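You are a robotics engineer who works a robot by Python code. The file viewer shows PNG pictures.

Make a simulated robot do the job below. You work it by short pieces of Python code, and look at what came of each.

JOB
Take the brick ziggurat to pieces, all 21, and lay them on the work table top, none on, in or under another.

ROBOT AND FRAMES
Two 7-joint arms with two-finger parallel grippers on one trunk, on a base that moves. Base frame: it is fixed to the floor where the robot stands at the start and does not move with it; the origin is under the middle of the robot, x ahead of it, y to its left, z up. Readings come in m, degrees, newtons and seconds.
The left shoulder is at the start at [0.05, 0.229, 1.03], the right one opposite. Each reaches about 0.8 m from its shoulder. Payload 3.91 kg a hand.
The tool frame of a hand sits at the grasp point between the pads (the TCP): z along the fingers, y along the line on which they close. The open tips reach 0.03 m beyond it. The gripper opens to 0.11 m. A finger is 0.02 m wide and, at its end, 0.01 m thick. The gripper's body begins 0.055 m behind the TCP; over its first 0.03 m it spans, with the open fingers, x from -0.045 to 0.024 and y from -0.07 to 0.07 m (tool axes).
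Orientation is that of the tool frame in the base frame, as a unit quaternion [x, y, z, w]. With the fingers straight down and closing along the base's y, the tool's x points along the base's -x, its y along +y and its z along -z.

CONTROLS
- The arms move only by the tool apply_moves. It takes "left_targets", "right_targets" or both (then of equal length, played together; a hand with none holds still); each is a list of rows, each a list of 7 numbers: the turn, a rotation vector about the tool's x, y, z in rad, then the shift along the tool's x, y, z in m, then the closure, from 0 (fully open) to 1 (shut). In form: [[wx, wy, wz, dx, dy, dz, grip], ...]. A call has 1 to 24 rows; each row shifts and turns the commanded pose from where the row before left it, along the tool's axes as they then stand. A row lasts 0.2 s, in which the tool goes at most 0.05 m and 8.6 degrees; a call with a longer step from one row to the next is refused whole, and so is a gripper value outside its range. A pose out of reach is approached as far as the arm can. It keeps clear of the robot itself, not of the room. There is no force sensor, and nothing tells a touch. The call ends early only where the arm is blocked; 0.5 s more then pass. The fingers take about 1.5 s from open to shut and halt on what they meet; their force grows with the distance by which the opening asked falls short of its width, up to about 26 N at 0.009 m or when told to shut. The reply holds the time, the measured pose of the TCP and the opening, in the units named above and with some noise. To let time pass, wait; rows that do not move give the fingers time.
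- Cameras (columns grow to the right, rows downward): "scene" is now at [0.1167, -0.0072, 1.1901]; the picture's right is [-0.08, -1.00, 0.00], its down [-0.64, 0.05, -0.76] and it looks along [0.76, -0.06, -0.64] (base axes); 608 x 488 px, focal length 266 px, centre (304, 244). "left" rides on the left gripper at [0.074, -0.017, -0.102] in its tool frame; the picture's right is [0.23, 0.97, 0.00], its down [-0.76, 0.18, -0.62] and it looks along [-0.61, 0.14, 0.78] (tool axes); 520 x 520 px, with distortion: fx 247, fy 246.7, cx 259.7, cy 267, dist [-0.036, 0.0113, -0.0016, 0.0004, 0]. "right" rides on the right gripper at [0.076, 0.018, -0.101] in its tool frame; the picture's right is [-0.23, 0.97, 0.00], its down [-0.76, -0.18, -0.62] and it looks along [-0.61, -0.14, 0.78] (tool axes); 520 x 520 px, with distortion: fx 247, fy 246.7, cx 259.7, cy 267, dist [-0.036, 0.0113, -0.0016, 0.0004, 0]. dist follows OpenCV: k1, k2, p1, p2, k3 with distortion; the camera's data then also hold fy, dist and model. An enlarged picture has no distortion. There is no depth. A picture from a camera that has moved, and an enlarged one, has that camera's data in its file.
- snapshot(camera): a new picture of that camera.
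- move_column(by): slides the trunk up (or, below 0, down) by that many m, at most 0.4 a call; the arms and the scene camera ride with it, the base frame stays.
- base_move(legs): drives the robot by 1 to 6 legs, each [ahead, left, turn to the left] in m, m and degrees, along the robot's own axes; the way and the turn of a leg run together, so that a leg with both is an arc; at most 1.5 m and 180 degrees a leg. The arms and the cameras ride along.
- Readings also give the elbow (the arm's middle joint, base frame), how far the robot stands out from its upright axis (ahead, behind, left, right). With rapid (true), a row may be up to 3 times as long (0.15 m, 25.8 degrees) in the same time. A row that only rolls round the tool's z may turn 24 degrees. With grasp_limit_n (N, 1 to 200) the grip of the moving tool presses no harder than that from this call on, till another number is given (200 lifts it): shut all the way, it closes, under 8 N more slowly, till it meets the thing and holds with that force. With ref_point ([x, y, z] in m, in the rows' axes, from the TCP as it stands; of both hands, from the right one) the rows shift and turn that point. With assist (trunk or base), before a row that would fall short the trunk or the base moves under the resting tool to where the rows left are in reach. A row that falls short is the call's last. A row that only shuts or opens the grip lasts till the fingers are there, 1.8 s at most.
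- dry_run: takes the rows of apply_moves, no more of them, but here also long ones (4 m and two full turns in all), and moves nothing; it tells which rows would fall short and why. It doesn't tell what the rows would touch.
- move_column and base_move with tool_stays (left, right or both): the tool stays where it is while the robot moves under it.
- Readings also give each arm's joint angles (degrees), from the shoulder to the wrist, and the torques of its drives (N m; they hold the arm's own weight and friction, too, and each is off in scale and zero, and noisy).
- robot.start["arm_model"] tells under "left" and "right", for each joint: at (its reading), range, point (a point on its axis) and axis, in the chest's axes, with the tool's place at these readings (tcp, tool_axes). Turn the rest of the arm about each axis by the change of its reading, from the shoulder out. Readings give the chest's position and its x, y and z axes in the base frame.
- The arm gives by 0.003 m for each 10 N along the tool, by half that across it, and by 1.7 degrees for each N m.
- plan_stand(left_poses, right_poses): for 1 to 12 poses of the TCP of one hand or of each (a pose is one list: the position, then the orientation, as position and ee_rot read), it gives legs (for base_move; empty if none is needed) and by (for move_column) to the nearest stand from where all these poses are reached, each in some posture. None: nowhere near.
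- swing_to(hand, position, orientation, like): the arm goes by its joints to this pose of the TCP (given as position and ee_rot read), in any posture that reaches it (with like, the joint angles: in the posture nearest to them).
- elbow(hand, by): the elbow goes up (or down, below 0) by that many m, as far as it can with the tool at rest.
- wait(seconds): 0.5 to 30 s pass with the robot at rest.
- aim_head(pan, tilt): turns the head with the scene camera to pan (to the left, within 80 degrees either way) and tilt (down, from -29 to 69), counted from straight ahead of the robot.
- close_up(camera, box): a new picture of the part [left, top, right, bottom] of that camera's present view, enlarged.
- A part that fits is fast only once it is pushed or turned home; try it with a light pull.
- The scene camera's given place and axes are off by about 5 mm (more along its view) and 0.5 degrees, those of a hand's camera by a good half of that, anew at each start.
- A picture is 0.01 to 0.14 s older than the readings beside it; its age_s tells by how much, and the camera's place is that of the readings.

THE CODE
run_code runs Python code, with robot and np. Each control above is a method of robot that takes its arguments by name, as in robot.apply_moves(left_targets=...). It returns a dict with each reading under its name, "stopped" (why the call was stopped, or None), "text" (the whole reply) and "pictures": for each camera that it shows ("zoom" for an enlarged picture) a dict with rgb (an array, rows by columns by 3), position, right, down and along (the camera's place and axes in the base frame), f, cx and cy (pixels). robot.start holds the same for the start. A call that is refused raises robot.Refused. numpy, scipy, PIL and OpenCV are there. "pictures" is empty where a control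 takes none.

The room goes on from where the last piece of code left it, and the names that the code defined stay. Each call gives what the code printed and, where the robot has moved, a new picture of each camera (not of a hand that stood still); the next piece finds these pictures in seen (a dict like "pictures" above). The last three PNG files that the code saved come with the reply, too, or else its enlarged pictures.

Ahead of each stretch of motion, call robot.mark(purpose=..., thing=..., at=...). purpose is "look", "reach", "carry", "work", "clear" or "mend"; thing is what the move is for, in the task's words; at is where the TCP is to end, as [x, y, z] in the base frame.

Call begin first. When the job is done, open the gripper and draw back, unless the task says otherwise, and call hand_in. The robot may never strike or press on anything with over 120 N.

Request:
begin()

```text
The code runs in /workdir/runs/start0.
t: 0.0
left_position: [0.3758, 0.26, 1.1035]
left_ee_rot: [0.0, 1.0, 0.0, 0.0]
left_width: 0.1102
left_joint angles: [-15.3, 138.3, 39.7, 100.6, 138.4, -94.1, 36.4]
left_joint torques: [6.67, 3.78, 3.44, -3.02, 0.03, -0.02, 0.02]
left_elbow: [0.1262, 0.4265, 1.253]
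right_position: [0.3489, -0.0505, 1.144]
right_ee_rot: [0.0, 1.0, 0.0, 0.0]
right_width: 0.1098
right_joint angles: [122.5, 19.1, -72.6, 89.3, -56.3, 115.2, -97.1]
right_joint torques: [8.5, 0.58, 6.11, -3.79, -0.01, -0.06, -0.02]
right_elbow: [0.3002, -0.314, 1.197]
trunk travel left (down, up): [-0.25, 0.253]
robot x, y, heading: [0.0002, -0.0007, -0.0]
stands out: [0.424, 0.295, 0.501, 0.379]
chest position: [-0.0005, 0.0011, 1.0304]
chest axes: [[1.0, 0.0, 0.0], [0.0, 1.0, 0.0], [0.0, 0.0, 1.0]]
head pan, tilt: [-4.7, 40.1]
at 0 s; pictures: scene, right, left
```

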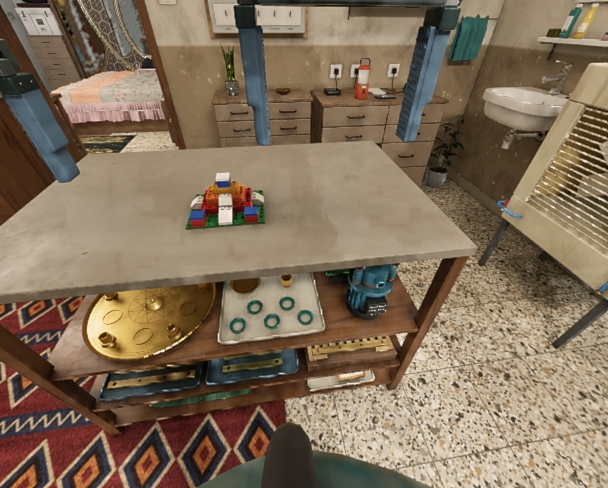

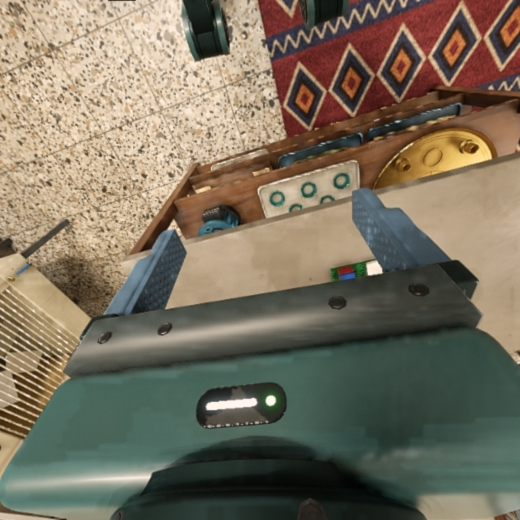

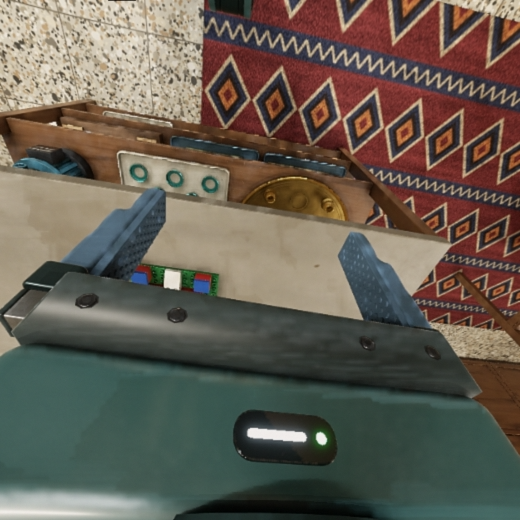

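```python
r=robot.close_up(camera="scene", box=[175,155,280,240])
print(r['text'])
print({k:v for k,v in r['pictures']['zoom'].items() if k!='rgb'}, r['pictures']['zoom']['rgb'].shape)
print(robot.start.keys())
print(robot.start['arm_model'])
for c in robot.start['pictures']: print(c,{k:v for k,v in robot.start['pictures'][c].items() if k!='rgb'})
```

```text
5.74 times; it has an f, cx and cy of its own
{'position': array([ 0.1167, -0.0072,  1.1901]), 'right': array([-0.082 , -0.9966,  0.    ]), 'down': array([-0.6424,  0.0528, -0.7645]), 'along': array([ 0.7619, -0.0627, -0.6446]), 'f': 1527.6, 'cx': 743.2, 'cy': 511.0, 'age_s': 0.09} (488, 608, 3)
dict_keys(['stopped', 'text', 't', 'left_position', 'left_ee_rot', 'left_width', 'left_joint angles', 'left_joint torques', 'left_elbow', 'right_position', 'right_ee_rot', 'right_width', 'right_joint angles', 'right_joint torques', 'right_elbow', 'trunk travel left (down, up)', 'robot x, y, heading', 'stands out', 'chest position', 'chest axes', 'head pan, tilt', 'pictures', 'arm_model'])
{'left': {'at': [-15.28, 138.29, 39.72, 100.6, 138.41, -94.06, 36.41], 'range': [[-66.0, 170.0], [-23.0, 147.0], [-147.0, 147.0], [2.0, 144.0], [-164.0, 164.0], [-115.0, 115.0], [-172.0, 172.0]], 'point': [[0.05, 0.1646, 0.0], [0.05, 0.229, 0.0], [0.0683, 0.2909, 0.067], [0.1281, 0.4257, 0.2274], [0.2122, 0.3803, 0.2492], [0.376, 0.2596, 0.2638], [0.3761, 0.2596, 0.2088]], 'axis': [[0.0, -1.0, 0.0], [0.9647, 0.0, -0.2635], [-0.1967, -0.6653, -0.7202], [0.4816, 0.5742, -0.6621], [-0.8033, 0.5913, -0.0715], [-0.5928, -0.8053, -0.0001], [-0.0006, 0.0003, 1.0]], 'slides': [False, False, False, False, False, False, False], 'tcp': [0.3762, 0.2596, 0.0738], 'tool_axes': [[-1.0, -0.0008, -0.0006], [-0.0008, 1.0, -0.0003], [0.0006, -0.0003, -1.0]]},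 'right': {'at': [122.47, 19.13, -72.61, 89.33, -56.28, 115.16, -97.11], 'range': [[-66.0, 170.0], [-23.0, 147.0], [-147.0, 147.0], [2.0, 144.0], [-164.0, 164.0], [-115.0, 115.0], [-172.0, 172.0]], 'point': [[0.05, -0.1646, 0.0], [0.05, -0.229, 0.0], [0.1241, -0.2595, 0.0472], [0.2992, -0.3126, 0.1656], [0.3259, -0.2331, 0.2166], [0.3489, -0.05, 0.3035], [0.3489, -0.05, 0.2485]], 'axis': [[0.0, -1.0, 0.0], [0.5369, 0.0, -0.8437], [0.7971, -0.3277, 0.5072], [-0.595, -0.2824, 0.7525], [0.1127, 0.8977, 0.4259], [-0.9922, 0.1245, 0.0], [0.0001, 0.0008, -1.0]], 'slides': [False, False, False, False, False, False, False], 'tcp': [0.3489, -0.0499, 0.1135], 'tool_axes': [[-1.0, 0.0008, -0.0001], [0.0008, 1.0, 0.0008], [0.0001, 0.0008, -1.0]]}}
scene {'position': array([ 0.1167, -0.0072,  1.1901]), 'right': array([-0.082 , -0.9966,  0.    ]), 'down': array([-0.6424,  0.0528, -0.7645]), 'along': array([ 0.7619, -0.0627, -0.6446]), 'f': 266.1, 'cx': 304.0, 'cy': 244.0, 'age_s': 0.09}
right {'position': array([ 0.2726, -0.0329,  1.2445]), 'right': array([2.281e-01, 9.737e-01, 5.000e-04]), 'down': array([ 0.7607, -0.1785,  0.6241]), 'along': array([ 0.6077, -0.142 , -0.7814]), 'f': 247.0, 'cx': 259.7, 'cy': 267.0, 'fy': 246.7, 'dist': array([-0.036 ,  0.0113, -0.0016,  0.0004,  0.    ]), 'model': 'radial', 'age_s': 0.114}
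left {'position': array([0.3017, 0.2413, 1.2071]), 'right': array([-2.271e-01,  9.739e-01, -5.000e-04]), 'down': array([0.7608, 0.1777, 0.6242]), 'along': array([ 0.6081,  0.1414, -0.7812]), 'f': 247.0, 'cx': 259.7, 'cy': 267.0, 'fy': 246.7, 'dist': array([-0.036 ,  0.0113, -0.0016,  0.0004,  0.    ]), 'model': 'radial', 'age_s': 0.117}
at 0 s; pictures: 002_zoom.png
```

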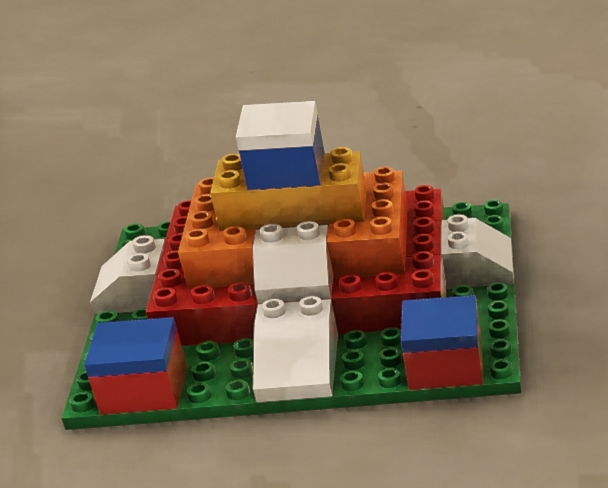

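```python
from PIL import Image
import cv2
def save(im,name,scale=1):
    a=im['rgb'] if isinstance(im,dict) else im
    if scale!=1: a=cv2.resize(a,None,fx=scale,fy=scale,interpolation=cv2.INTER_CUBIC)
    Image.fromarray(a).save(name)
Z={}
Z['s']=robot.close_up(camera="scene", box=[178,160,278,240])['pictures']['zoom']
Z['l']=robot.close_up(camera="left", box=[125,230,235,340])['pictures']['zoom']
Z['r']=robot.close_up(camera="right", box=[310,225,400,315])['pictures']['zoom']
save(Z['s'],'a.png',2);save(Z['l'],'b.png',2);save(Z['r'],'c.png',2)
for k in Z: print({kk:v for kk,v in Z[k].items() if kk!='rgb'})
```

```text
{'position': array([ 0.1167, -0.0072,  1.1901]), 'right': array([-0.082 , -0.9966,  0.    ]), 'down': array([-0.6424,  0.0528, -0.7645]), 'along': array([ 0.7619, -0.0627, -0.6446]), 'f': 1617.8, 'cx': 766.1, 'cy': 511.5, 'age_s': 0.09}
{'position': array([0.3017, 0.2413, 1.2071]), 'right': array([-2.271e-01,  9.739e-01, -5.000e-04]), 'down': array([0.7608, 0.1777, 0.6242]), 'along': array([ 0.6081,  0.1414, -0.7812]), 'f': 1147.4, 'cx': 634.9, 'cy': 174.1, 'age_s': 0.117}
{'position': array([ 0.2726, -0.0329,  1.2445]), 'right': array([2.281e-01, 9.737e-01, 5.000e-04]), 'down': array([ 0.7607, -0.1785,  0.6241]), 'along': array([ 0.6077, -0.142 , -0.7814]), 'f': 1402.4, 'cx': -286.0, 'cy': 241.4, 'age_s': 0.114}
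at 0 s; pictures: a.png, b.png, c.png
```

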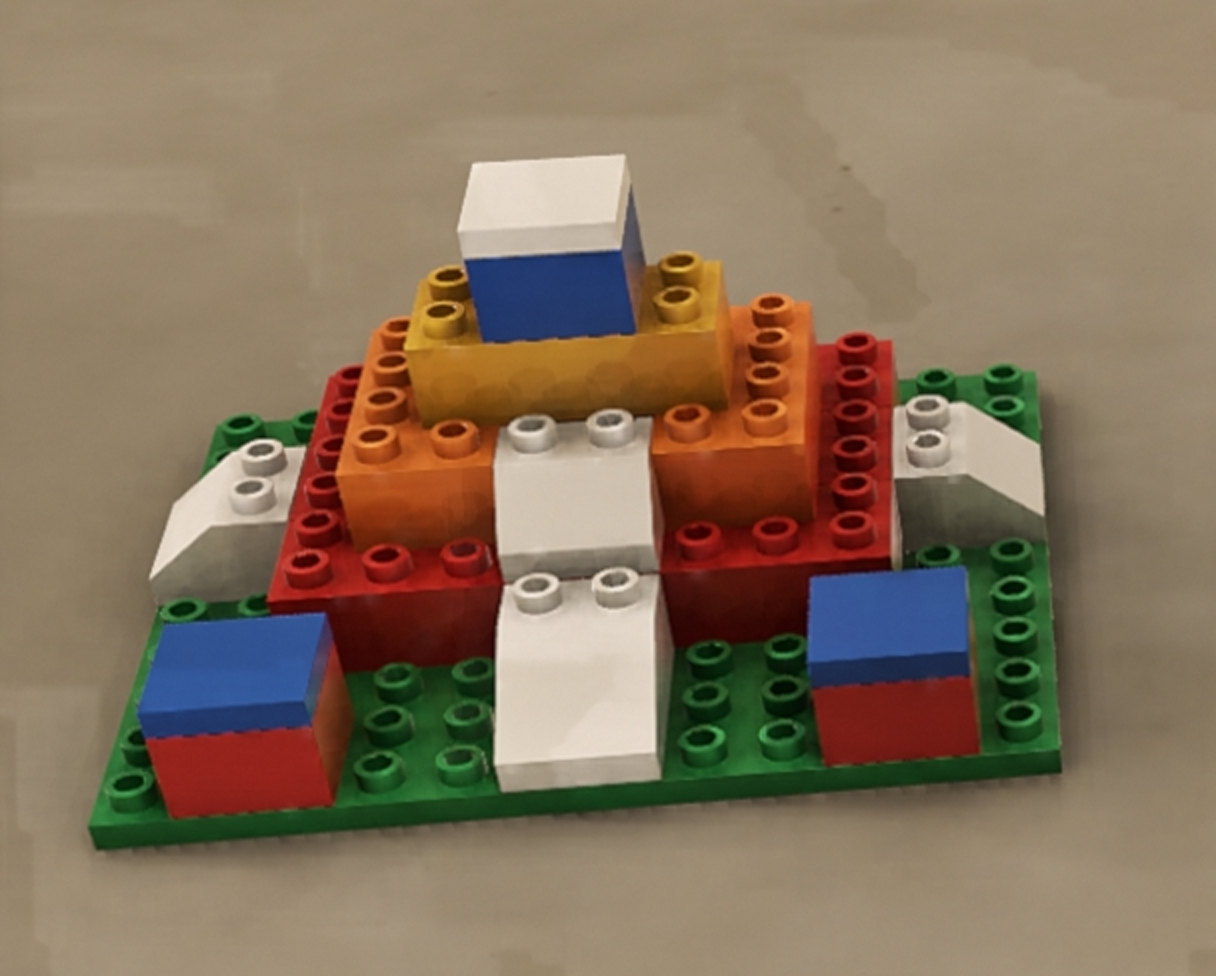

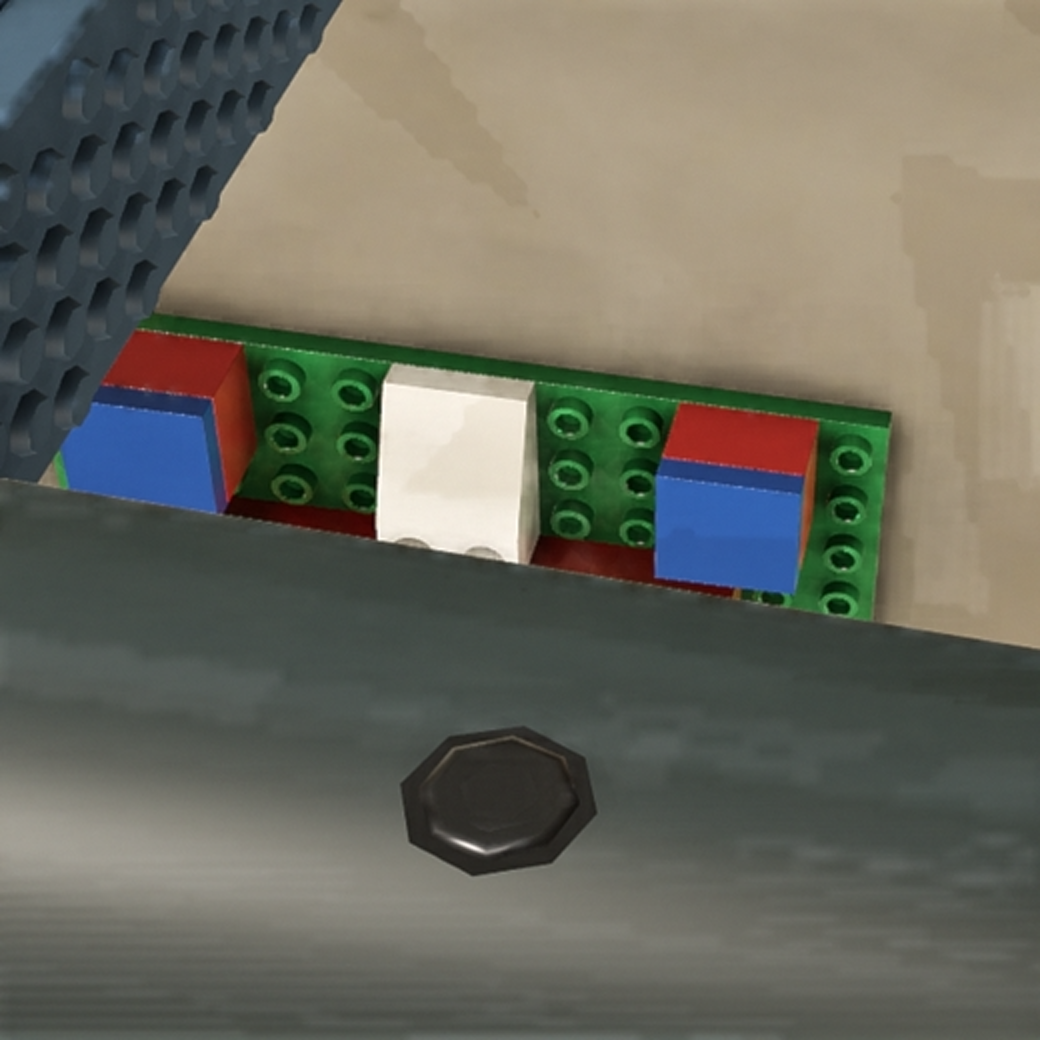

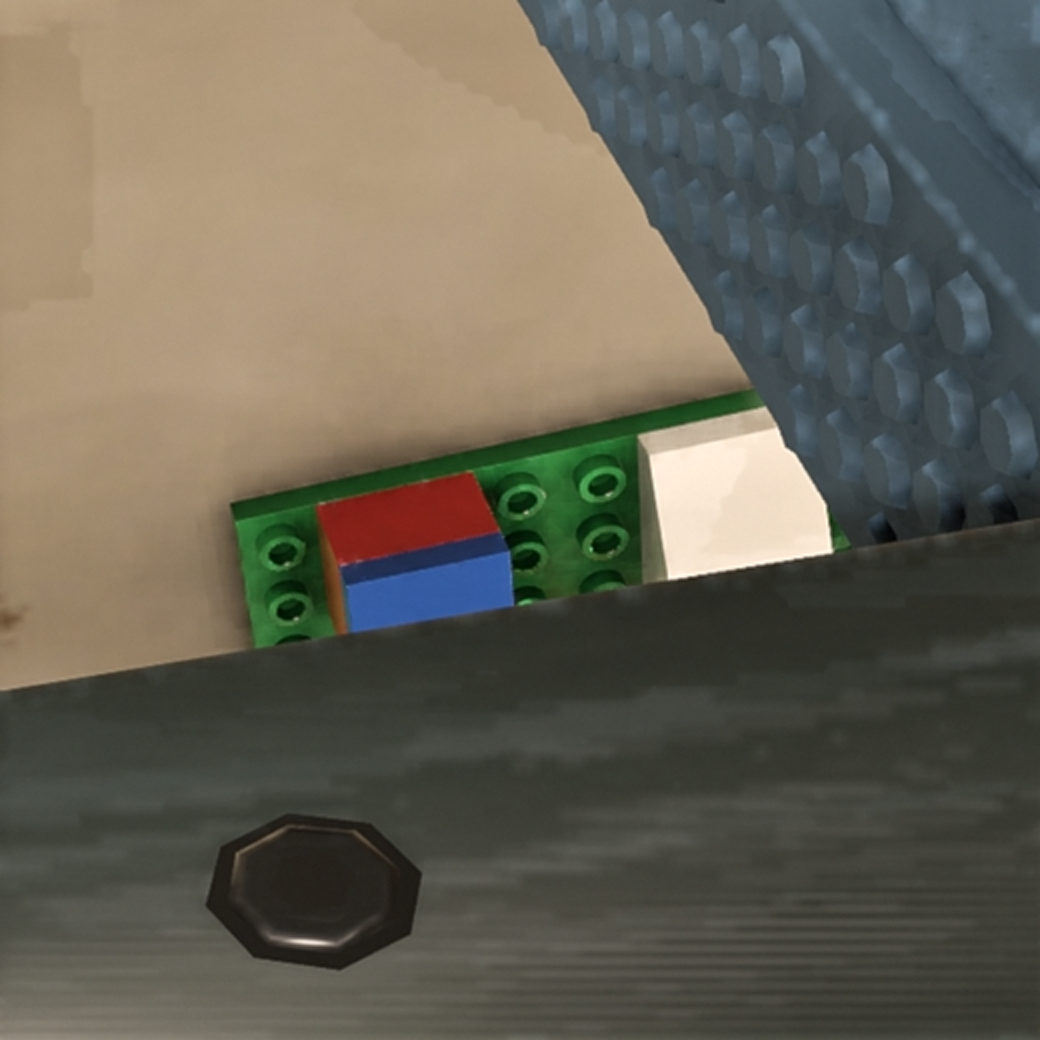

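```python
def ray(p,u,v,s=1):
    u=(u+0.5)/s-0.5; v=(v+0.5)/s-0.5
    if 'dist' in p:
        K=np.array([[p['f'],0,p['cx']],[0,p['fy'],p['cy']],[0,0,1]])
        x,y=cv2.undistortPoints(np.array([[[u,v]]],float),K,np.array(p['dist']))[0,0]
    else:
        x=(u-p['cx'])/p['f']; y=(v-p['cy'])/p['f']
    d=p['along']+x*p['right']+y*p['down']
    return np.array(p['position']),d/np.linalg.norm(d)
def tri(*rs):
    A=np.zeros((3,3));b=np.zeros(3)
    for o,d in rs:
        M=np.eye(3)-np.outer(d,d);A+=M;b+=M@o
    x=np.linalg.solve(A,b)
    return x,[round(float(np.linalg.norm(np.cross(x-o,d))),4) for o,d in rs]
def onz(p,u,v,z,s=1):
    o,d=ray(p,u,v,s); return o+d*(z-o[2])/d[2]
np.set_printoptions(precision=4,suppress=True,linewidth=150)
S=lambda u,v:ray(Z['s'],u,v,2);L=lambda u,v:ray(Z['l'],u,v,2);R_=lambda u,v:ray(Z['r'],u,v,2)
print('plate FL',tri(S(90,825),L(890,428)))
print('plate FL bot',tri(S(97,850),L(891,412)))
print('plate FR',tri(S(1060,750),R_(235,520)))
print('plate FR bot',tri(S(1060,772),R_(231,503)))
print('Lt FL',tri(S(140,712),L(803,492)))
print('Lt FR',tri(S(306,702),L(657,475)))
print('Lt BR',tri(S(328,613),L(655,577)))
print('Lt BL',tri(S(166,624),L(796,592)))
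print('Rt FL',tri(S(807,657),L(202,415),R_(508,551)),tri(L(202,415),R_(508,551)))
print('Rt FR',tri(S(968,647),R_(345,585)))
print('slope FR',tri(S(659,759),L(386,380),R_(651,452)),tri(L(386,380),R_(651,452)))
```

```text
plate FL (array([0.6536, 0.2345, 0.8081]), [0.001, 0.001])
plate FL bot (array([0.6529, 0.2342, 0.8029]), [0.0014, 0.0014])
plate FR (array([0.6527, 0.0431, 0.8146]), [0.0005, 0.0005])
plate FR bot (array([0.653 , 0.0435, 0.809 ]), [0.0006, 0.0006])
Lt FL (array([0.6547, 0.2185, 0.8331]), [0.0006, 0.0006])
Lt FR (array([0.6564, 0.1873, 0.833 ]), [0.0011, 0.0011])
Lt BR (array([0.6869, 0.1889, 0.8339]), [0.0011, 0.0011])
Lt BL (array([0.6845, 0.2203, 0.8342]), [0.0008, 0.0008])
Rt FL (array([0.6592, 0.0911, 0.8338]), [0.0012, 0.0019, 0.003]) (array([0.6606, 0.0908, 0.8315]), [0.0024, 0.0024])
Rt FR (array([0.6494, 0.0579, 0.8421]), [0.0007, 0.0007])
slope FR (array([0.6585, 0.1236, 0.813 ]), [0.0001, 0.0025, 0.0026]) (array([0.6587, 0.1236, 0.8128]), [0.0025, 0.0025])
at 0 s; pictures: none, as the robot has not moved
```

```python
sc=robot.start['pictures']['scene']
for n,(u,v) in dict(FR=(476,248),BR=(372,141),Fl=(0,294),Bl=(90,153),Lm=(0,228),L2=(50,180)).items():
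    print(n,onz(sc,u,v,0.805))
def proj(p,X,s=1):
    X=np.atleast_2d(X)-p['position']
    x=X@p['right']/(X@p['along']);y=X@p['down']/(X@p['along'])
    if 'dist' in p:
        k1,k2,p1,p2,k3=p['dist'];r2=x*x+y*y;f=1+k1*r2+k2*r2**2+k3*r2**3
        x,y=x*f+2*p1*x*y+p2*(r2+2*x*x),y*f+p1*(r2+2*y*y)+2*p2*x*y
    uv=np.stack([p['f']*x+p['cx'],p.get('fy',p['f'])*y+p['cy']],1)
    return (uv+0.5)*s-0.5
for n,(u,v) in dict(FL=(90,825),FR=(1060,750),BR=(1035,372),BL=(217,422)).items(): print(n,onz(Z['s'],u,v,0.811,2))
from scipy.optimize import least_squares
# model frame: a = along base +x (depth), b= along base +y; origin plate centre top
obs=[((0,0,'p'),(90,825)),((12,0,'p'),(1060,750)),((12,9,'p'),(1035,372)),((0,9,'p'),(217,422)),
((0,0,'t'),(97,850)),((12,0,'t'),(1060,772)),
((1,0,'1t'),(140,712)),((3,0,'1t'),(306,702)),((3,2,'1t'),(328,613)),((1,2,'1t'),(166,624)),
((9,0,'1t'),(807,657)),((11,0,'1t'),(968,647)),((11,2,'1t'),(965,567)),((9,2,'1t'),(810,577)),
((1,0,'1'),(147,737)),((3,0,'1'),(310,726)),((9,0,'1'),(810,686)),((11,0,'1'),(968,676)),
((2,3,'1'),(268,600)),((10,9,'1'),(891,340)),((3,4,'2'),(337,474)),((9,4,'2'),(814,443)),((9,8,'2'),(810,303)),
((4,5,'3'),(405,349)),((8,5,'3'),(727,329)),((8,7,'3'),(721,261)),((5,5,'4'),(463,256)),((7,5,'4'),(622,249)),
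((5,5,'4t'),(458,231)),((7,5,'4t'),(617,223)),((7,7,'4t'),(625,155)),((5,7,'4t'),(473,163))]
def zz(k,H,T,P):
    return {'t':-P,'p':0}.get(k) if k in 'tp' else int(k[0])*H+(T if k.endswith('t') else 0)
def res(q):
    x0,y0,z0,th,H,T,P=q;out=[]
    for (i,j,k),uv in obs:
        a=j*.016;b=(6-i)*.016
        X=[x0+a*np.cos(th)-b*np.sin(th),y0+a*np.sin(th)+b*np.cos(th),z0+zz(k,H,T,P)]
        out+=list(proj(Z['s'],X,2)[0]-uv)
    return np.array(out)
s=least_squares(res,[.65,.14,.81,0,.0192,.006,.006]);print(s.x,np.degrees(s.x[3]));print(res(s.x).reshape(-1,2).round(1).T)
```

```text
FR [ 0.5271 -0.4216  0.805 ]
BR [ 1.2097 -0.3803  0.805 ]
Fl [0.4757 0.5233 0.805 ]
Bl [1.1695 0.7172 0.805 ]
Lm [0.6919 0.6828 0.805 ]
L2 [0.9481 0.7249 0.805 ]
FL [0.6481 0.2328 0.811 ]
FR [0.658  0.0441 0.811 ]
BR [0.815  0.0546 0.811 ]
BL [0.8068 0.2438 0.811 ]
[0.6607 0.1405 0.8073 0.0576 0.0188 0.0056 0.0075] 3.302587880197126
[[-3.5  0.1  7.8 -6.9  0.3  3.5 -4.2 -0.2  1.2 -0.4 -2.1 -0.2  1.7 -0.2 -3.2  2.8 -1.   2.9 -1.   6.  -1.2 -8.8  4.  -0.7 -9.7  3.9  0.9  1.4  0.1
   1.4  4.7  2.1]
 [-5.3 -8.1 24.1 31.2 -0.1 -0.4 -0.4 -3.5 -3.3 -2.2  3.3  0.8 -4.4 -2.8 -1.8 -3.9 -2.3 -4.8 -3.4 -6.2 -1.9 -3.6 -5.9 -0.8 -1.4 -3.3  4.2  1.2  4.1
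   2.1  2.   3.3]]
at 0 s; pictures: none, as the robot has not moved
```

```python
obs[2]=((12,10,'p'),(1035,372));obs[3]=((0,10,'p'),(217,422))
s=least_squares(res,[.65,.14,.81,0,.0192,.006,.006]);print(s.x,np.degrees(s.x[3]));print(res(s.x).reshape(-1,2).round(1).T)
Z['s1']=robot.close_up(camera="scene", box=[195,170,255,218])['pictures']['zoom']
save(Z['s1'],'a.png',2)
Z['s2']=robot.close_up(camera="scene", box=[100,100,500,420])['pictures']['zoom']
save(Z['s2'],'b.png',2)
```

```text
[0.6622 0.1408 0.8049 0.0603 0.0193 0.0062 0.0061] 3.45609616322066
[[ -0.3  -0.4   4.    5.    1.5   2.3  -2.5   1.    1.8   0.7  -2.3  -0.9   0.6  -0.9  -0.8   4.7  -0.8   2.5   0.3   4.2  -0.8  -9.7   2.4  -1.2
  -10.9   2.3  -0.2  -0.   -1.6  -0.5   2.4  -0. ]
 [  0.8  -3.4  -3.    3.4   0.4  -1.2   1.7  -1.6  -1.2   0.1   4.5   1.8  -3.1  -1.3   2.7   0.4   1.3  -1.4   1.2  -2.    1.1  -1.1  -3.1   0.6
   -0.3  -2.1   3.7   0.5   1.   -1.1  -1.    0.5]]
at 0 s; pictures: a.png, b.png
```

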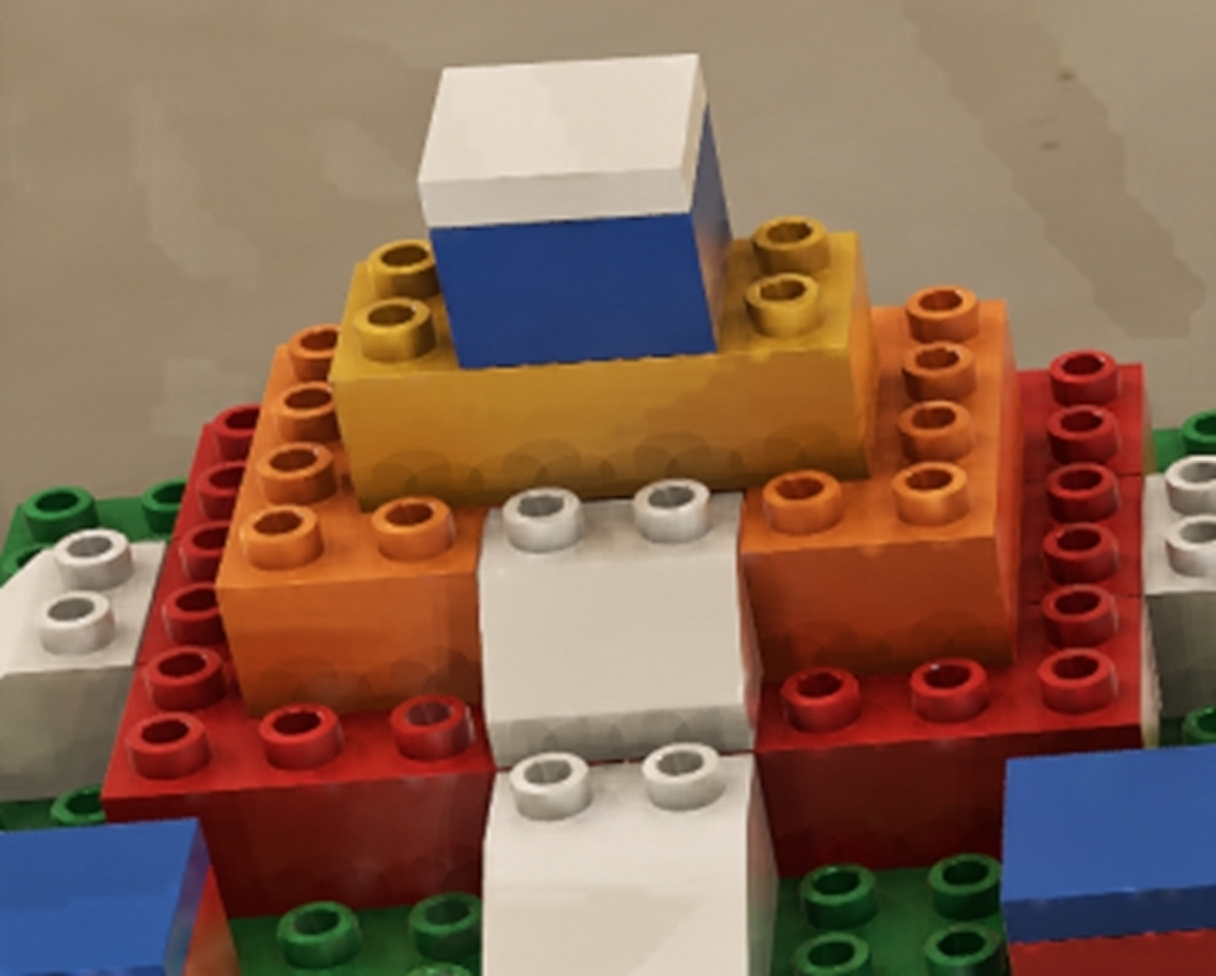

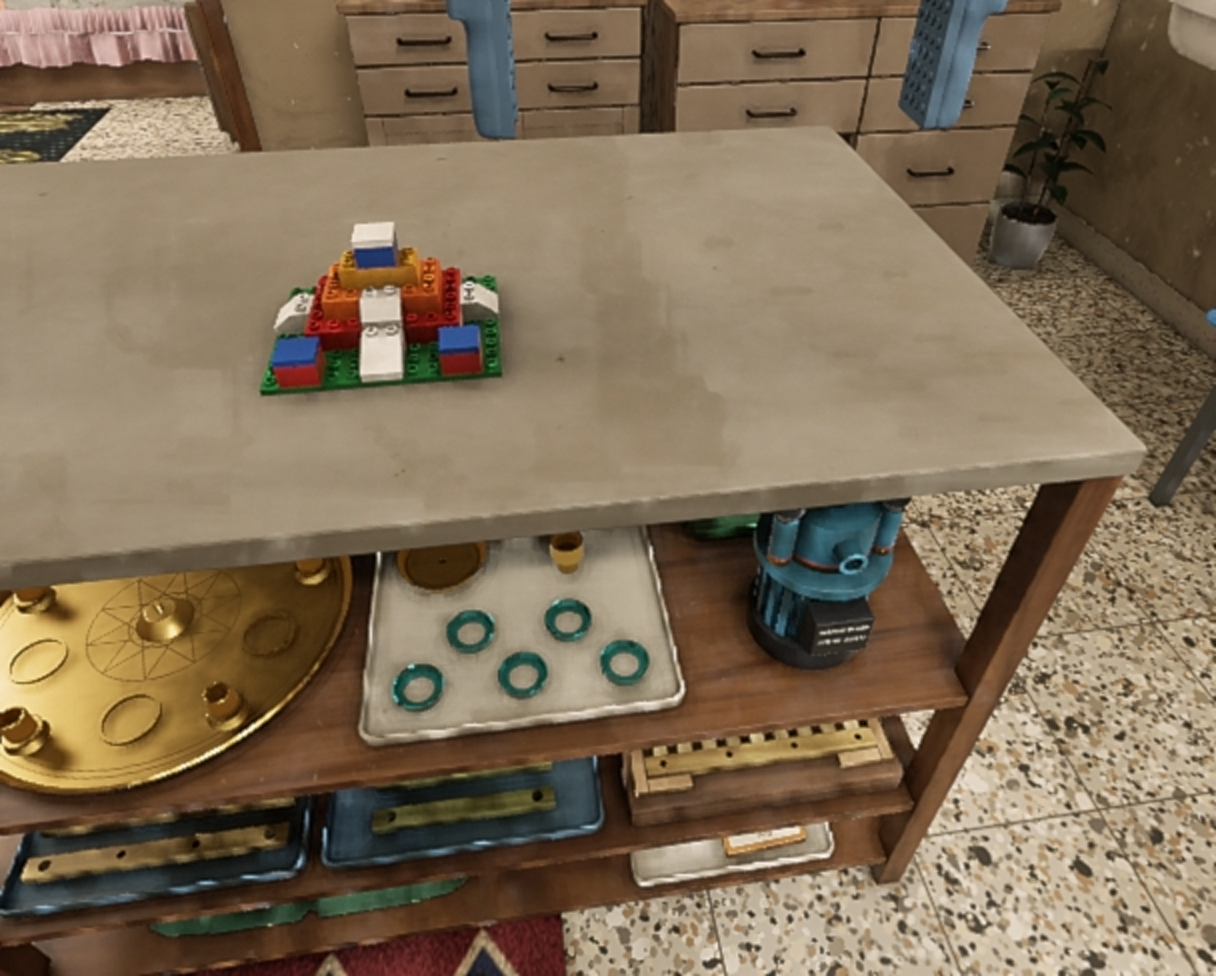

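```python
P0=robot.start['pictures']
print(onz(P0['right'],212,58,0.05),onz(P0['right'],325,25,0.05),onz(P0['left'],230,15,0.05))
print(onz(sc,392,390,0),onz(sc,118,435,0))
a=robot.close_up(camera="right", box=[150,0,390,240])['pictures']['zoom'];save(a,'a.png',2)
a=robot.close_up(camera="scene", box=[150,300,450,488])['pictures']['zoom'];save(a,'b.png',2)
from scipy.spatial.transform import Rotation as Rot
print(robot.plan_stand(right_poses=[[0.80,0.146,0.85,0,1,0,0],[0.68,0.22,0.85,0,1,0,0]])['text'])
help(robot.apply_moves)
```

```text
[ 0.1884 -0.1959  0.05  ] [0.194  0.2216 0.05  ] [0.1743 0.1086 0.05  ]
[ 0.5443 -0.4135  0.    ] [0.4738 0.6628 0.    ]
legs: [[0.15, 0.225, 0.0], [0.0, 0.0, 30.0]]
by: 0.0
Help on function call in module __main__:

call(**given)
at 0 s; pictures: scene, a.png, b.png
```

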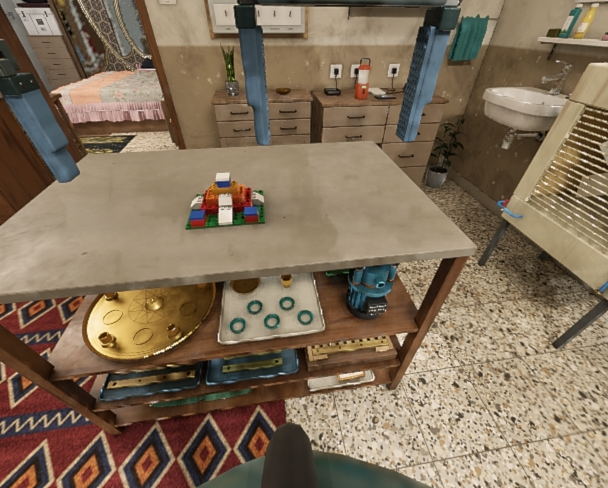

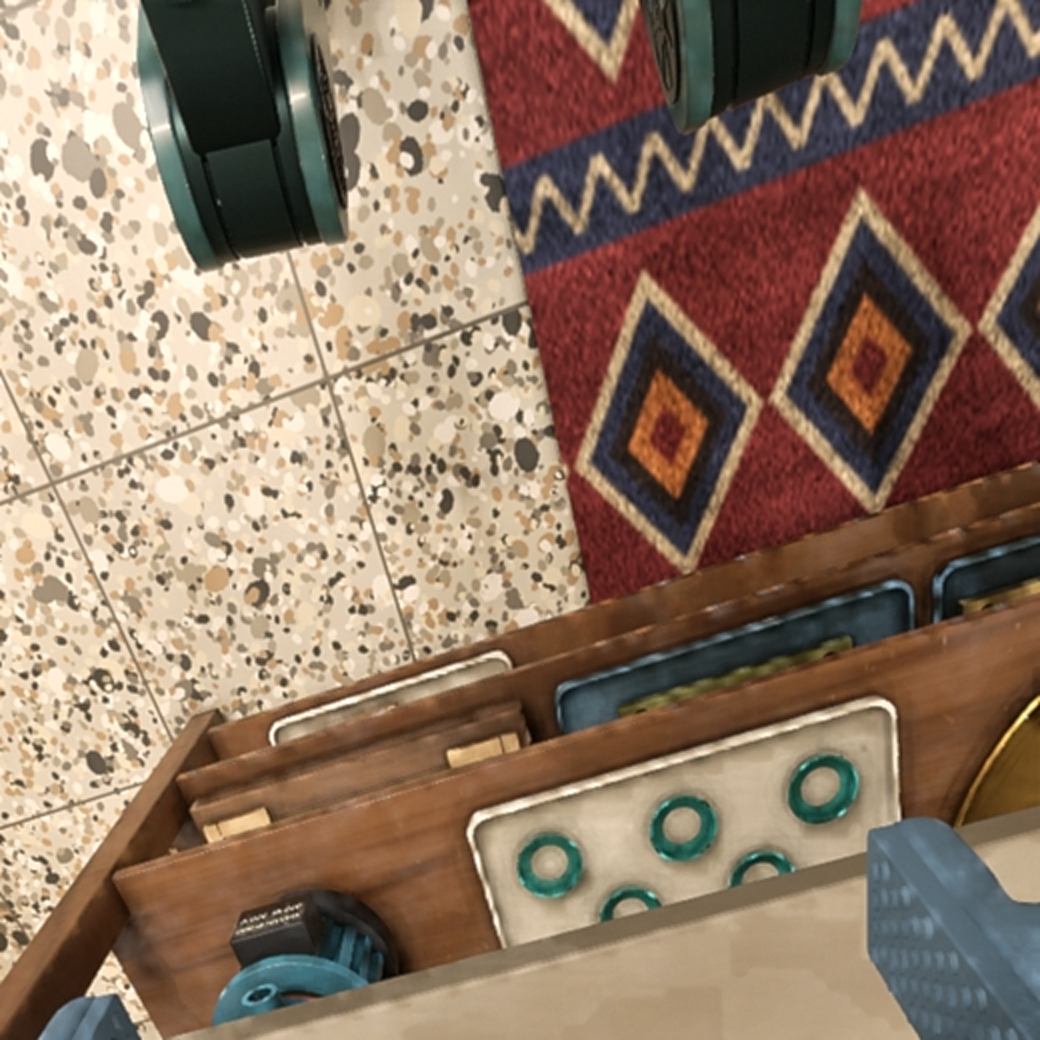

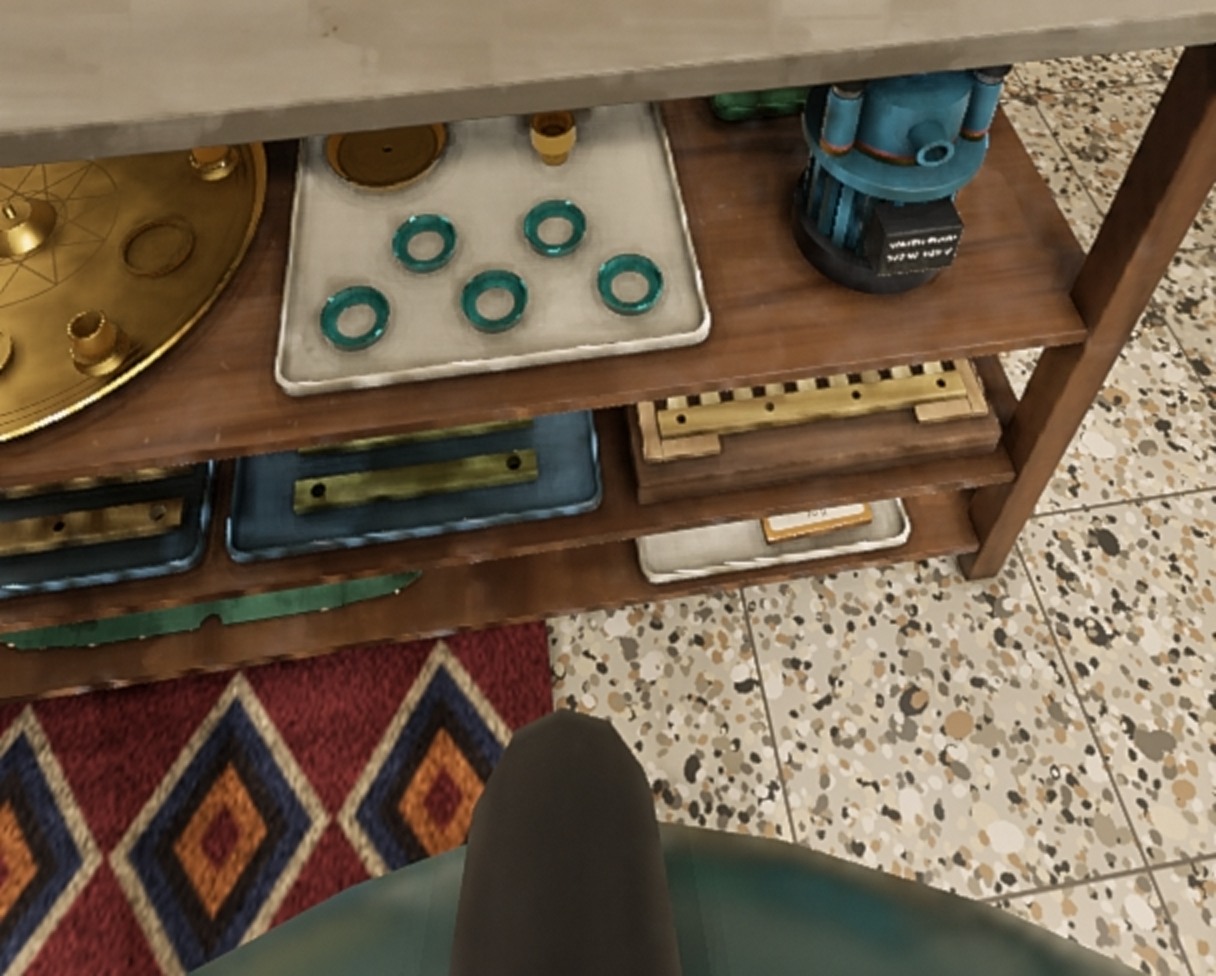

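```python
a=robot.close_up(camera="scene", box=[205,0,305,160])['pictures']['zoom'];save(a,'a.png',2);Z['f1']=a
a=robot.close_up(camera="scene", box=[370,0,480,160])['pictures']['zoom'];save(a,'b.png',2);Z['f2']=a
a=robot.close_up(camera="scene", box=[0,30,120,200])['pictures']['zoom'];save(a,'c.png',2);Z['f3']=a
AM=robot.start['arm_model']
def T(R=np.eye(3),p=(0,0,0)):
    M=np.eye(4);M[:3,:3]=R;M[:3,3]=p;return M
def fk(h,q,jac=False):
    m=AM[h];M=np.eye(4);pts=[];ax=[]
    for i in range(7):
        a=np.array(m['axis'][i]);a=a/np.linalg.norm(a);p=np.array(m['point'][i])
        pts.append(M[:3,:3]@p+M[:3,3]);ax.append(M[:3,:3]@a)
        R=Rot.from_rotvec(a*np.radians(q[i]-m['at'][i])).as_matrix()
        M=M@T(R,p-R@p)
    M=M@T(np.array(m['tool_axes']).T,m['tcp'])
    if jac:
        J=np.array([np.r_[np.cross(ax[i],M[:3,3]-pts[i]),ax[i]] for i in range(7)]).T
        return M,J,np.array(pts),np.array(ax)
    return M
print(fk('left',robot.start['left_joint angles']),fk('right',robot.start['right_joint angles']))
for k in ('f1','f2','f3'):print(Z[k]['rgb'].shape,Z[k]['f'])
```

```text
[[-1.     -0.0008 -0.0004  0.3761]
 [-0.0008  1.      0.0005  0.2598]
 [ 0.0004  0.0005 -1.      0.0736]
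 [ 0.      0.      0.      1.    ]] [[-1.      0.001   0.0008  0.3489]
 [ 0.001   1.      0.0002 -0.0499]
 [-0.0008  0.0002 -1.      0.1137]
 [ 0.      0.      0.      1.    ]]
(488, 608, 3) 811.5
(488, 608, 3) 811.5
(488, 608, 3) 763.8
at 0 s; pictures: a.png, b.png, c.png
```

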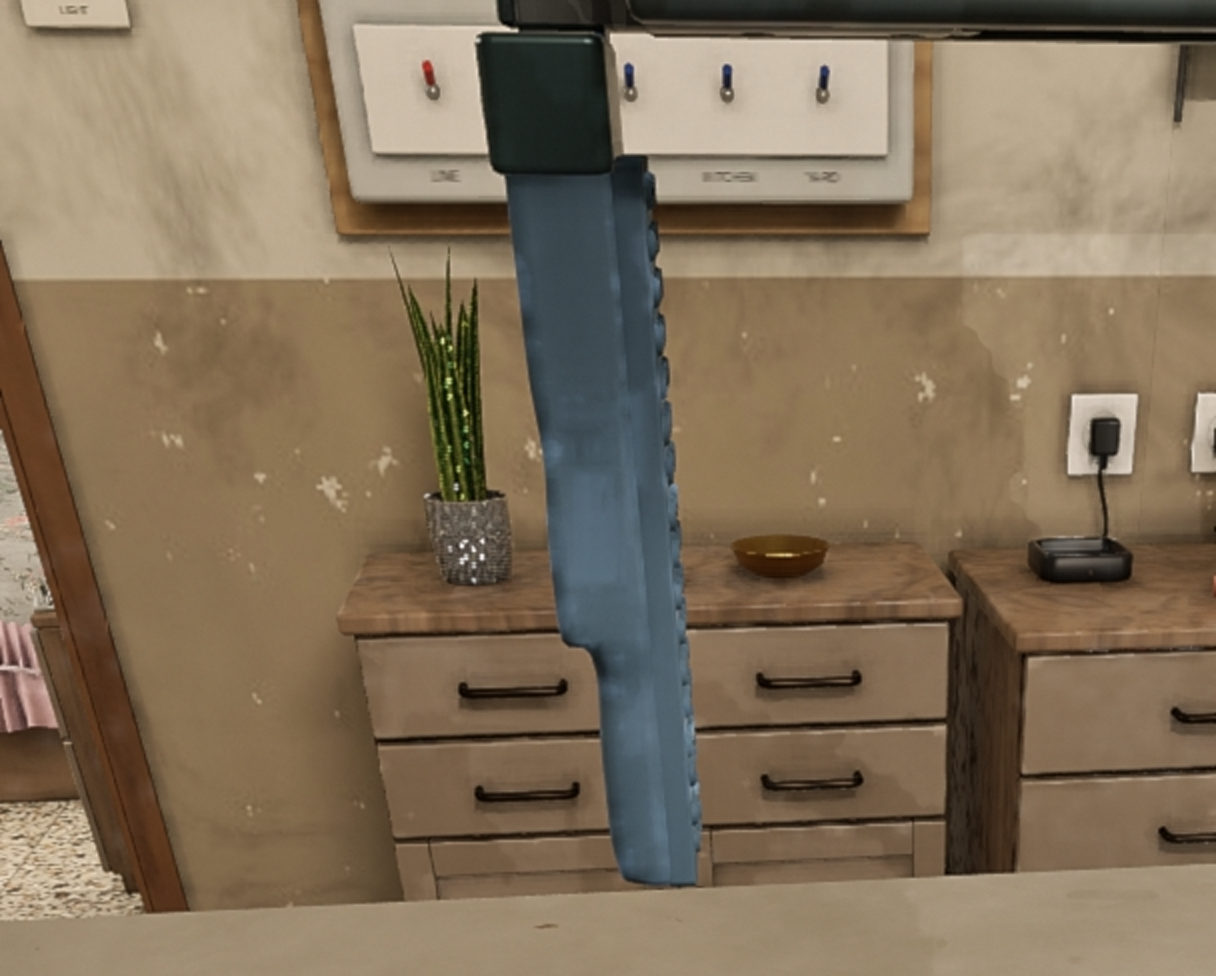

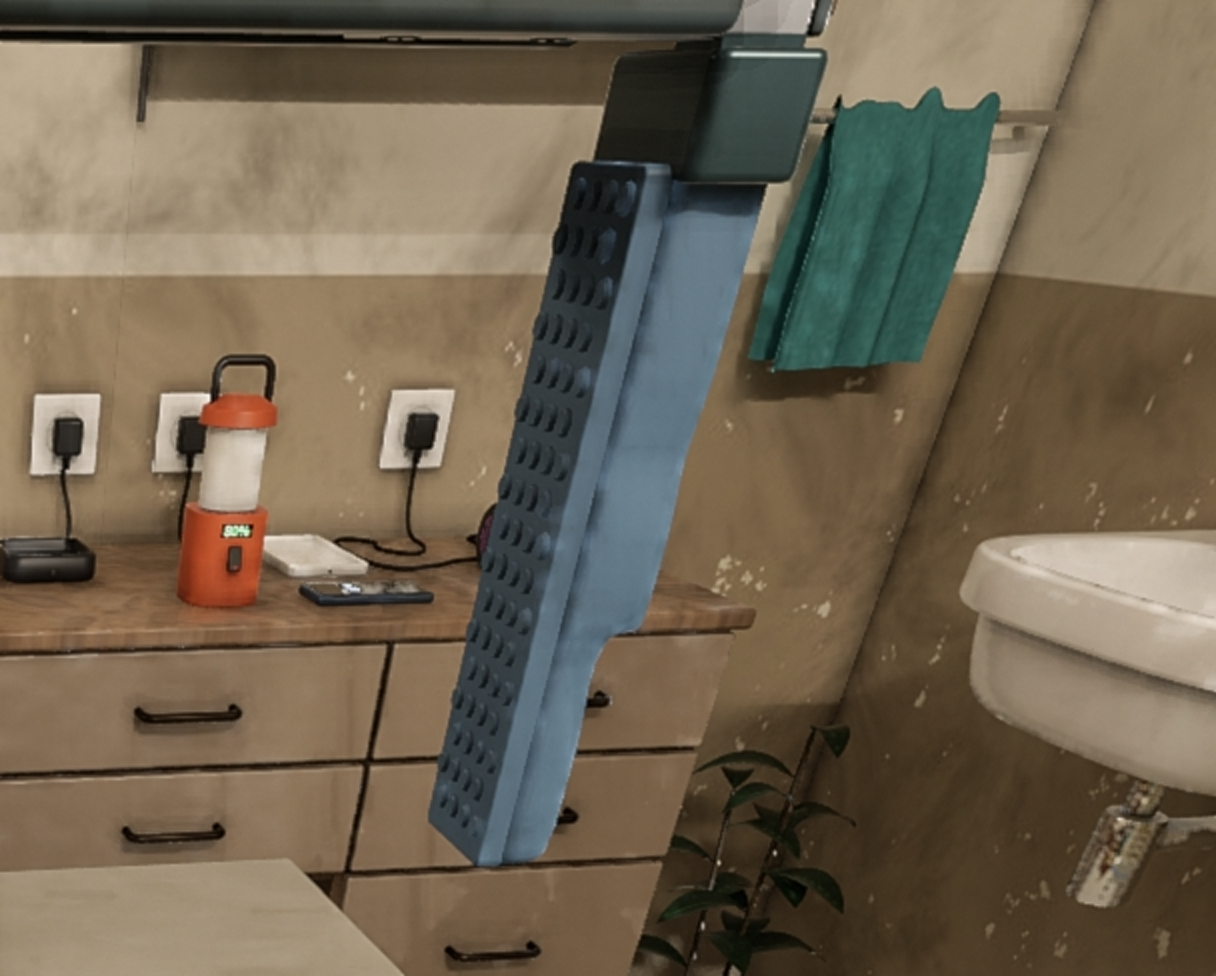

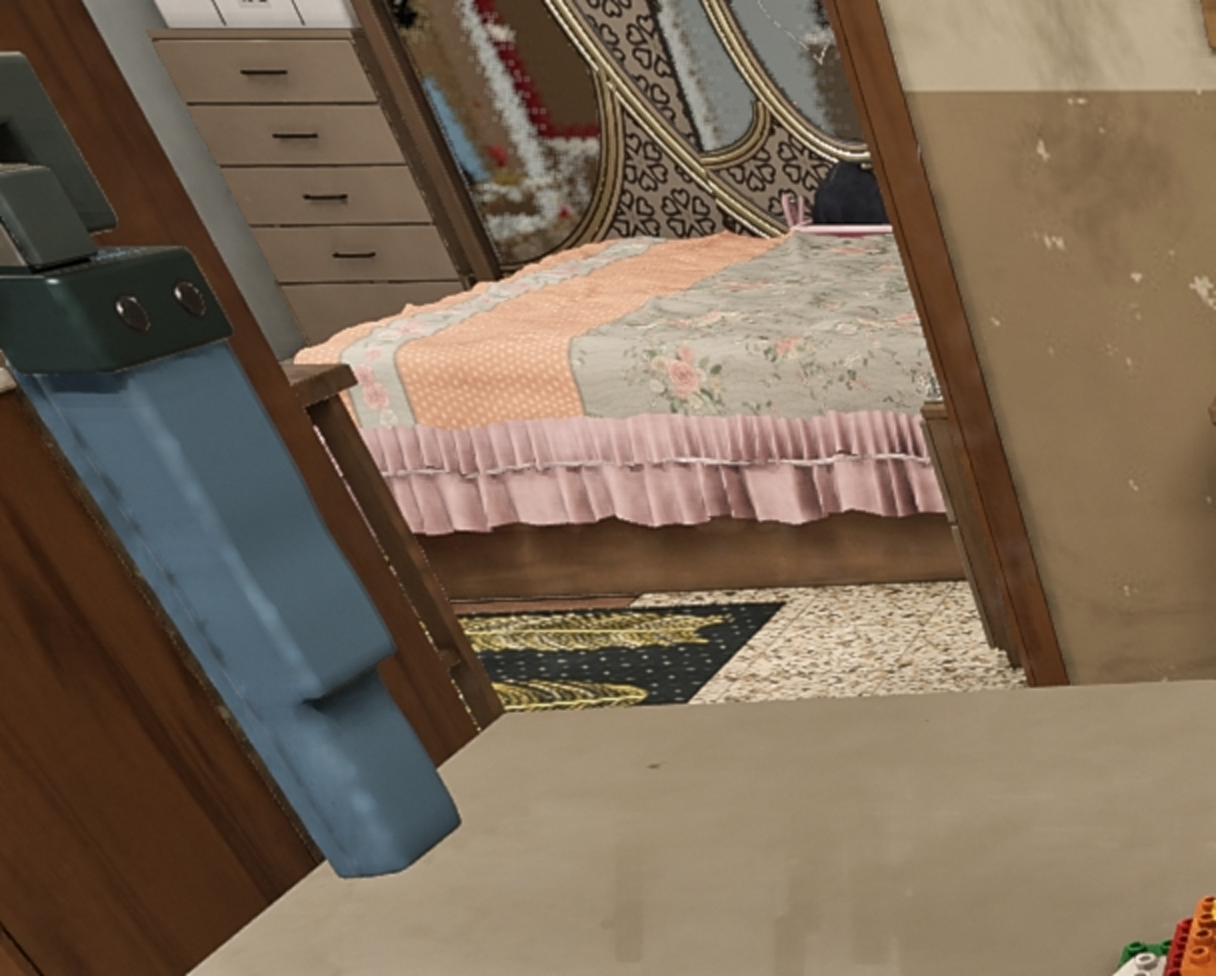

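```python
def ori(yaw=0,tilt=0,tdir=0):
    """fingers down, camera towards robot; yaw about base z (deg); then the hand's body leans by tilt towards the azimuth tdir"""
    R=Rot.from_euler('z',yaw,degrees=True).as_matrix()@np.diag([-1.,1,-1])
    a=np.radians(tdir);ax=np.array([-np.sin(a),np.cos(a),0])
    return Rot.from_rotvec(ax*np.radians(tilt)).as_matrix()@R
def ik(h,M,q0,it=60):
    q=np.array(q0,float);rg=np.array(AM[h]['range']);mid=rg.mean(1);hw=(rg[:,1]-rg[:,0])/2
    for _ in range(it):
        F,J,_,_=fk(h,q,True)
        e=np.r_[M[:3,3]-F[:3,3],Rot.from_matrix(M[:3,:3]@F[:3,:3].T).as_rotvec()]
        Jp=J.T@np.linalg.inv(J@J.T+1e-4*np.eye(6))
        g=-((q-mid)/hw)**5*0.1
        dq=Jp@e+(np.eye(7)-Jp@J)@g
        dq*=min(1,0.2/np.abs(dq).max())
        q=np.clip(q+np.degrees(dq),rg[:,0],rg[:,1])
    F,J,pts,_=fk(h,q,True)
    return q,np.linalg.norm(M[:3,3]-F[:3,3]),pts[3]
def interp(A,B,s):
    return T(A[:3,:3]@Rot.from_rotvec(Rot.from_matrix(A[:3,:3].T@B[:3,:3]).as_rotvec()*s).as_matrix(),A[:3,3]*(1-s)+B[:3,3]*s)
def ikpath(h,M,q0):
    A=fk(h,q0);q=q0
    for s in np.linspace(0,1,15)[1:]: q,e,el=ik(h,interp(A,M,s),q,10)
    return ik(h,M,q)
def tipT(R,tip): return T(R,np.array(tip)-0.03*R[:,2])
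for up in (0,0.1):
  print('up',up)
  for h,R,tip,n in [('right',ori(0),(.53,0,.885),'y0'),('right',ori(90),(.53,0,.885),'y90'),('right',ori(-90),(.53,0,.885),'y-90'),('right',ori(90),(.57,0.03,.812),'y90 far'),('right',ori(90,20,-90),(.53,0,.885),'y90 t'),
     ('right',ori(0),(.46,0.06,.812),'y0'),('right',ori(90),(.55,-.3,.812),'y90 place'),
     ('left',ori(90,75,90),(.53,0,.865),'flat camup'),('left',ori(-90,70,90),(.53,0,.865),'flat camdown'),('left',ori(-90,30,90),(.53,.06,.812),'30 camout'),('left',ori(90,45,90),(.53,.06,.812),'45 camup'),('left',ori(0,45,135),(.45,.08,.812),'45 diag'),('left',ori(0,0,135),(.45,.08,.812),'vert')]:
    q,e,el=ikpath(h,tipT(R,np.array(tip)-[0,0,1.03+up]),robot.start[h+'_joint angles'])
    print(h,n,q.round(0),round(e,4),el.round(2))
```

```text
up 0
right y0 [ 104.    6.  -99.   65.  -74.   90. -123.] 0.0 [ 0.35 -0.24  0.07]
right y90 [  96.    6.  -85.   65.  -87.   98. -172.] 0.0003 [ 0.36 -0.24  0.03]
right y-90 [ 105.    6. -101.   65.  -72.   88.  -33.] 0.0 [ 0.35 -0.24  0.08]
right y90 far [  91.   -5.  -91.   44.  -89.   90. -172.] 0.0006 [ 0.36 -0.18  0.  ]
right y90 t [  86.   17.  -71.   75.  -88.   89. -172.] 0.0003 [ 0.35 -0.3  -0.02]
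right y0 [  97.    2. -100.   77.  -81.   83. -106.] 0.0 [ 0.36 -0.22  0.04]
right y90 place [  91.   45.  -91.   76.  -90.   90. -172.] 0.0005 [ 0.28 -0.44  0.  ]
left flat camup [-66. 138.  73.  92. 164. -36.  82.] 0.1903 [0.27 0.42 0.09]
left flat camdown [-66. 140.  70.  90. 164. -37. -93.] 0.1638 [0.28 0.41 0.1 ]
left 30 camout [-66. 147.  55.  84. 139. -48. -59.] 0.0624 [0.3  0.38 0.1 ]
left 45 camup [-66. 147.  53.  84. 158. -43. 101.] 0.0708 [0.3  0.39 0.1 ]
left 45 diag [-61. 137.  42. 129.  36. -27. 121.] 0.0 [0.26 0.43 0.1 ]
left vert [-66. 147.  62. 100. 108. -69.  68.] 0.0577 [0.3  0.38 0.1 ]
up 0.1
right y0 [  92.    7.  -99.   66.  -85.   83. -121.] 0.0 [ 0.36 -0.25  0.01]
right y90 [  89.    7.  -94.   66.  -89.   86. -172.] 0.0003 [ 0.36 -0.25 -0.01]
right y-90 [  93.    7. -100.   66.  -84.   83.  -31.] 0.0 [ 0.36 -0.25  0.01]
right y90 far [  82.   -7.  -97.   39.  -90.   80. -172.] 0.0007 [ 0.35 -0.17 -0.05]
right y90 t [  80.   19.  -81.   76.  -89.   76. -172.] 0.0003 [ 0.35 -0.31 -0.05]
right y0 [  84.    1. -101.   74.  -93.   78. -106.] 0.0 [ 0.36 -0.22 -0.04]
right y90 place [  84.   43.  -99.   73.  -91.   77. -172.] 0.0005 [ 0.29 -0.43 -0.03]
left flat camup [-66. 137.  71.  95. 164. -30.  68.] 0.2765 [0.27 0.43 0.09]
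left flat camdown [ -66.  140.   68.   93.  164.  -31. -106.] 0.2509 [0.28 0.42 0.09]
left 30 camout [-66. 147.  47.  83. 143. -36. -67.] 0.141 [0.3  0.39 0.1 ]
left 45 camup [-66. 147.  49.  83. 164. -34.  88.] 0.1632 [0.3  0.39 0.1 ]
left 45 diag [-66. 145.  36. 122.   1. -29. 149.] 0.0697 [0.29 0.4  0.09]
left vert [-66. 147.  51. 100. 102. -55.  71.] 0.1122 [0.3  0.38 0.1 ]
at 0 s; pictures: none, as the robot has not moved
```

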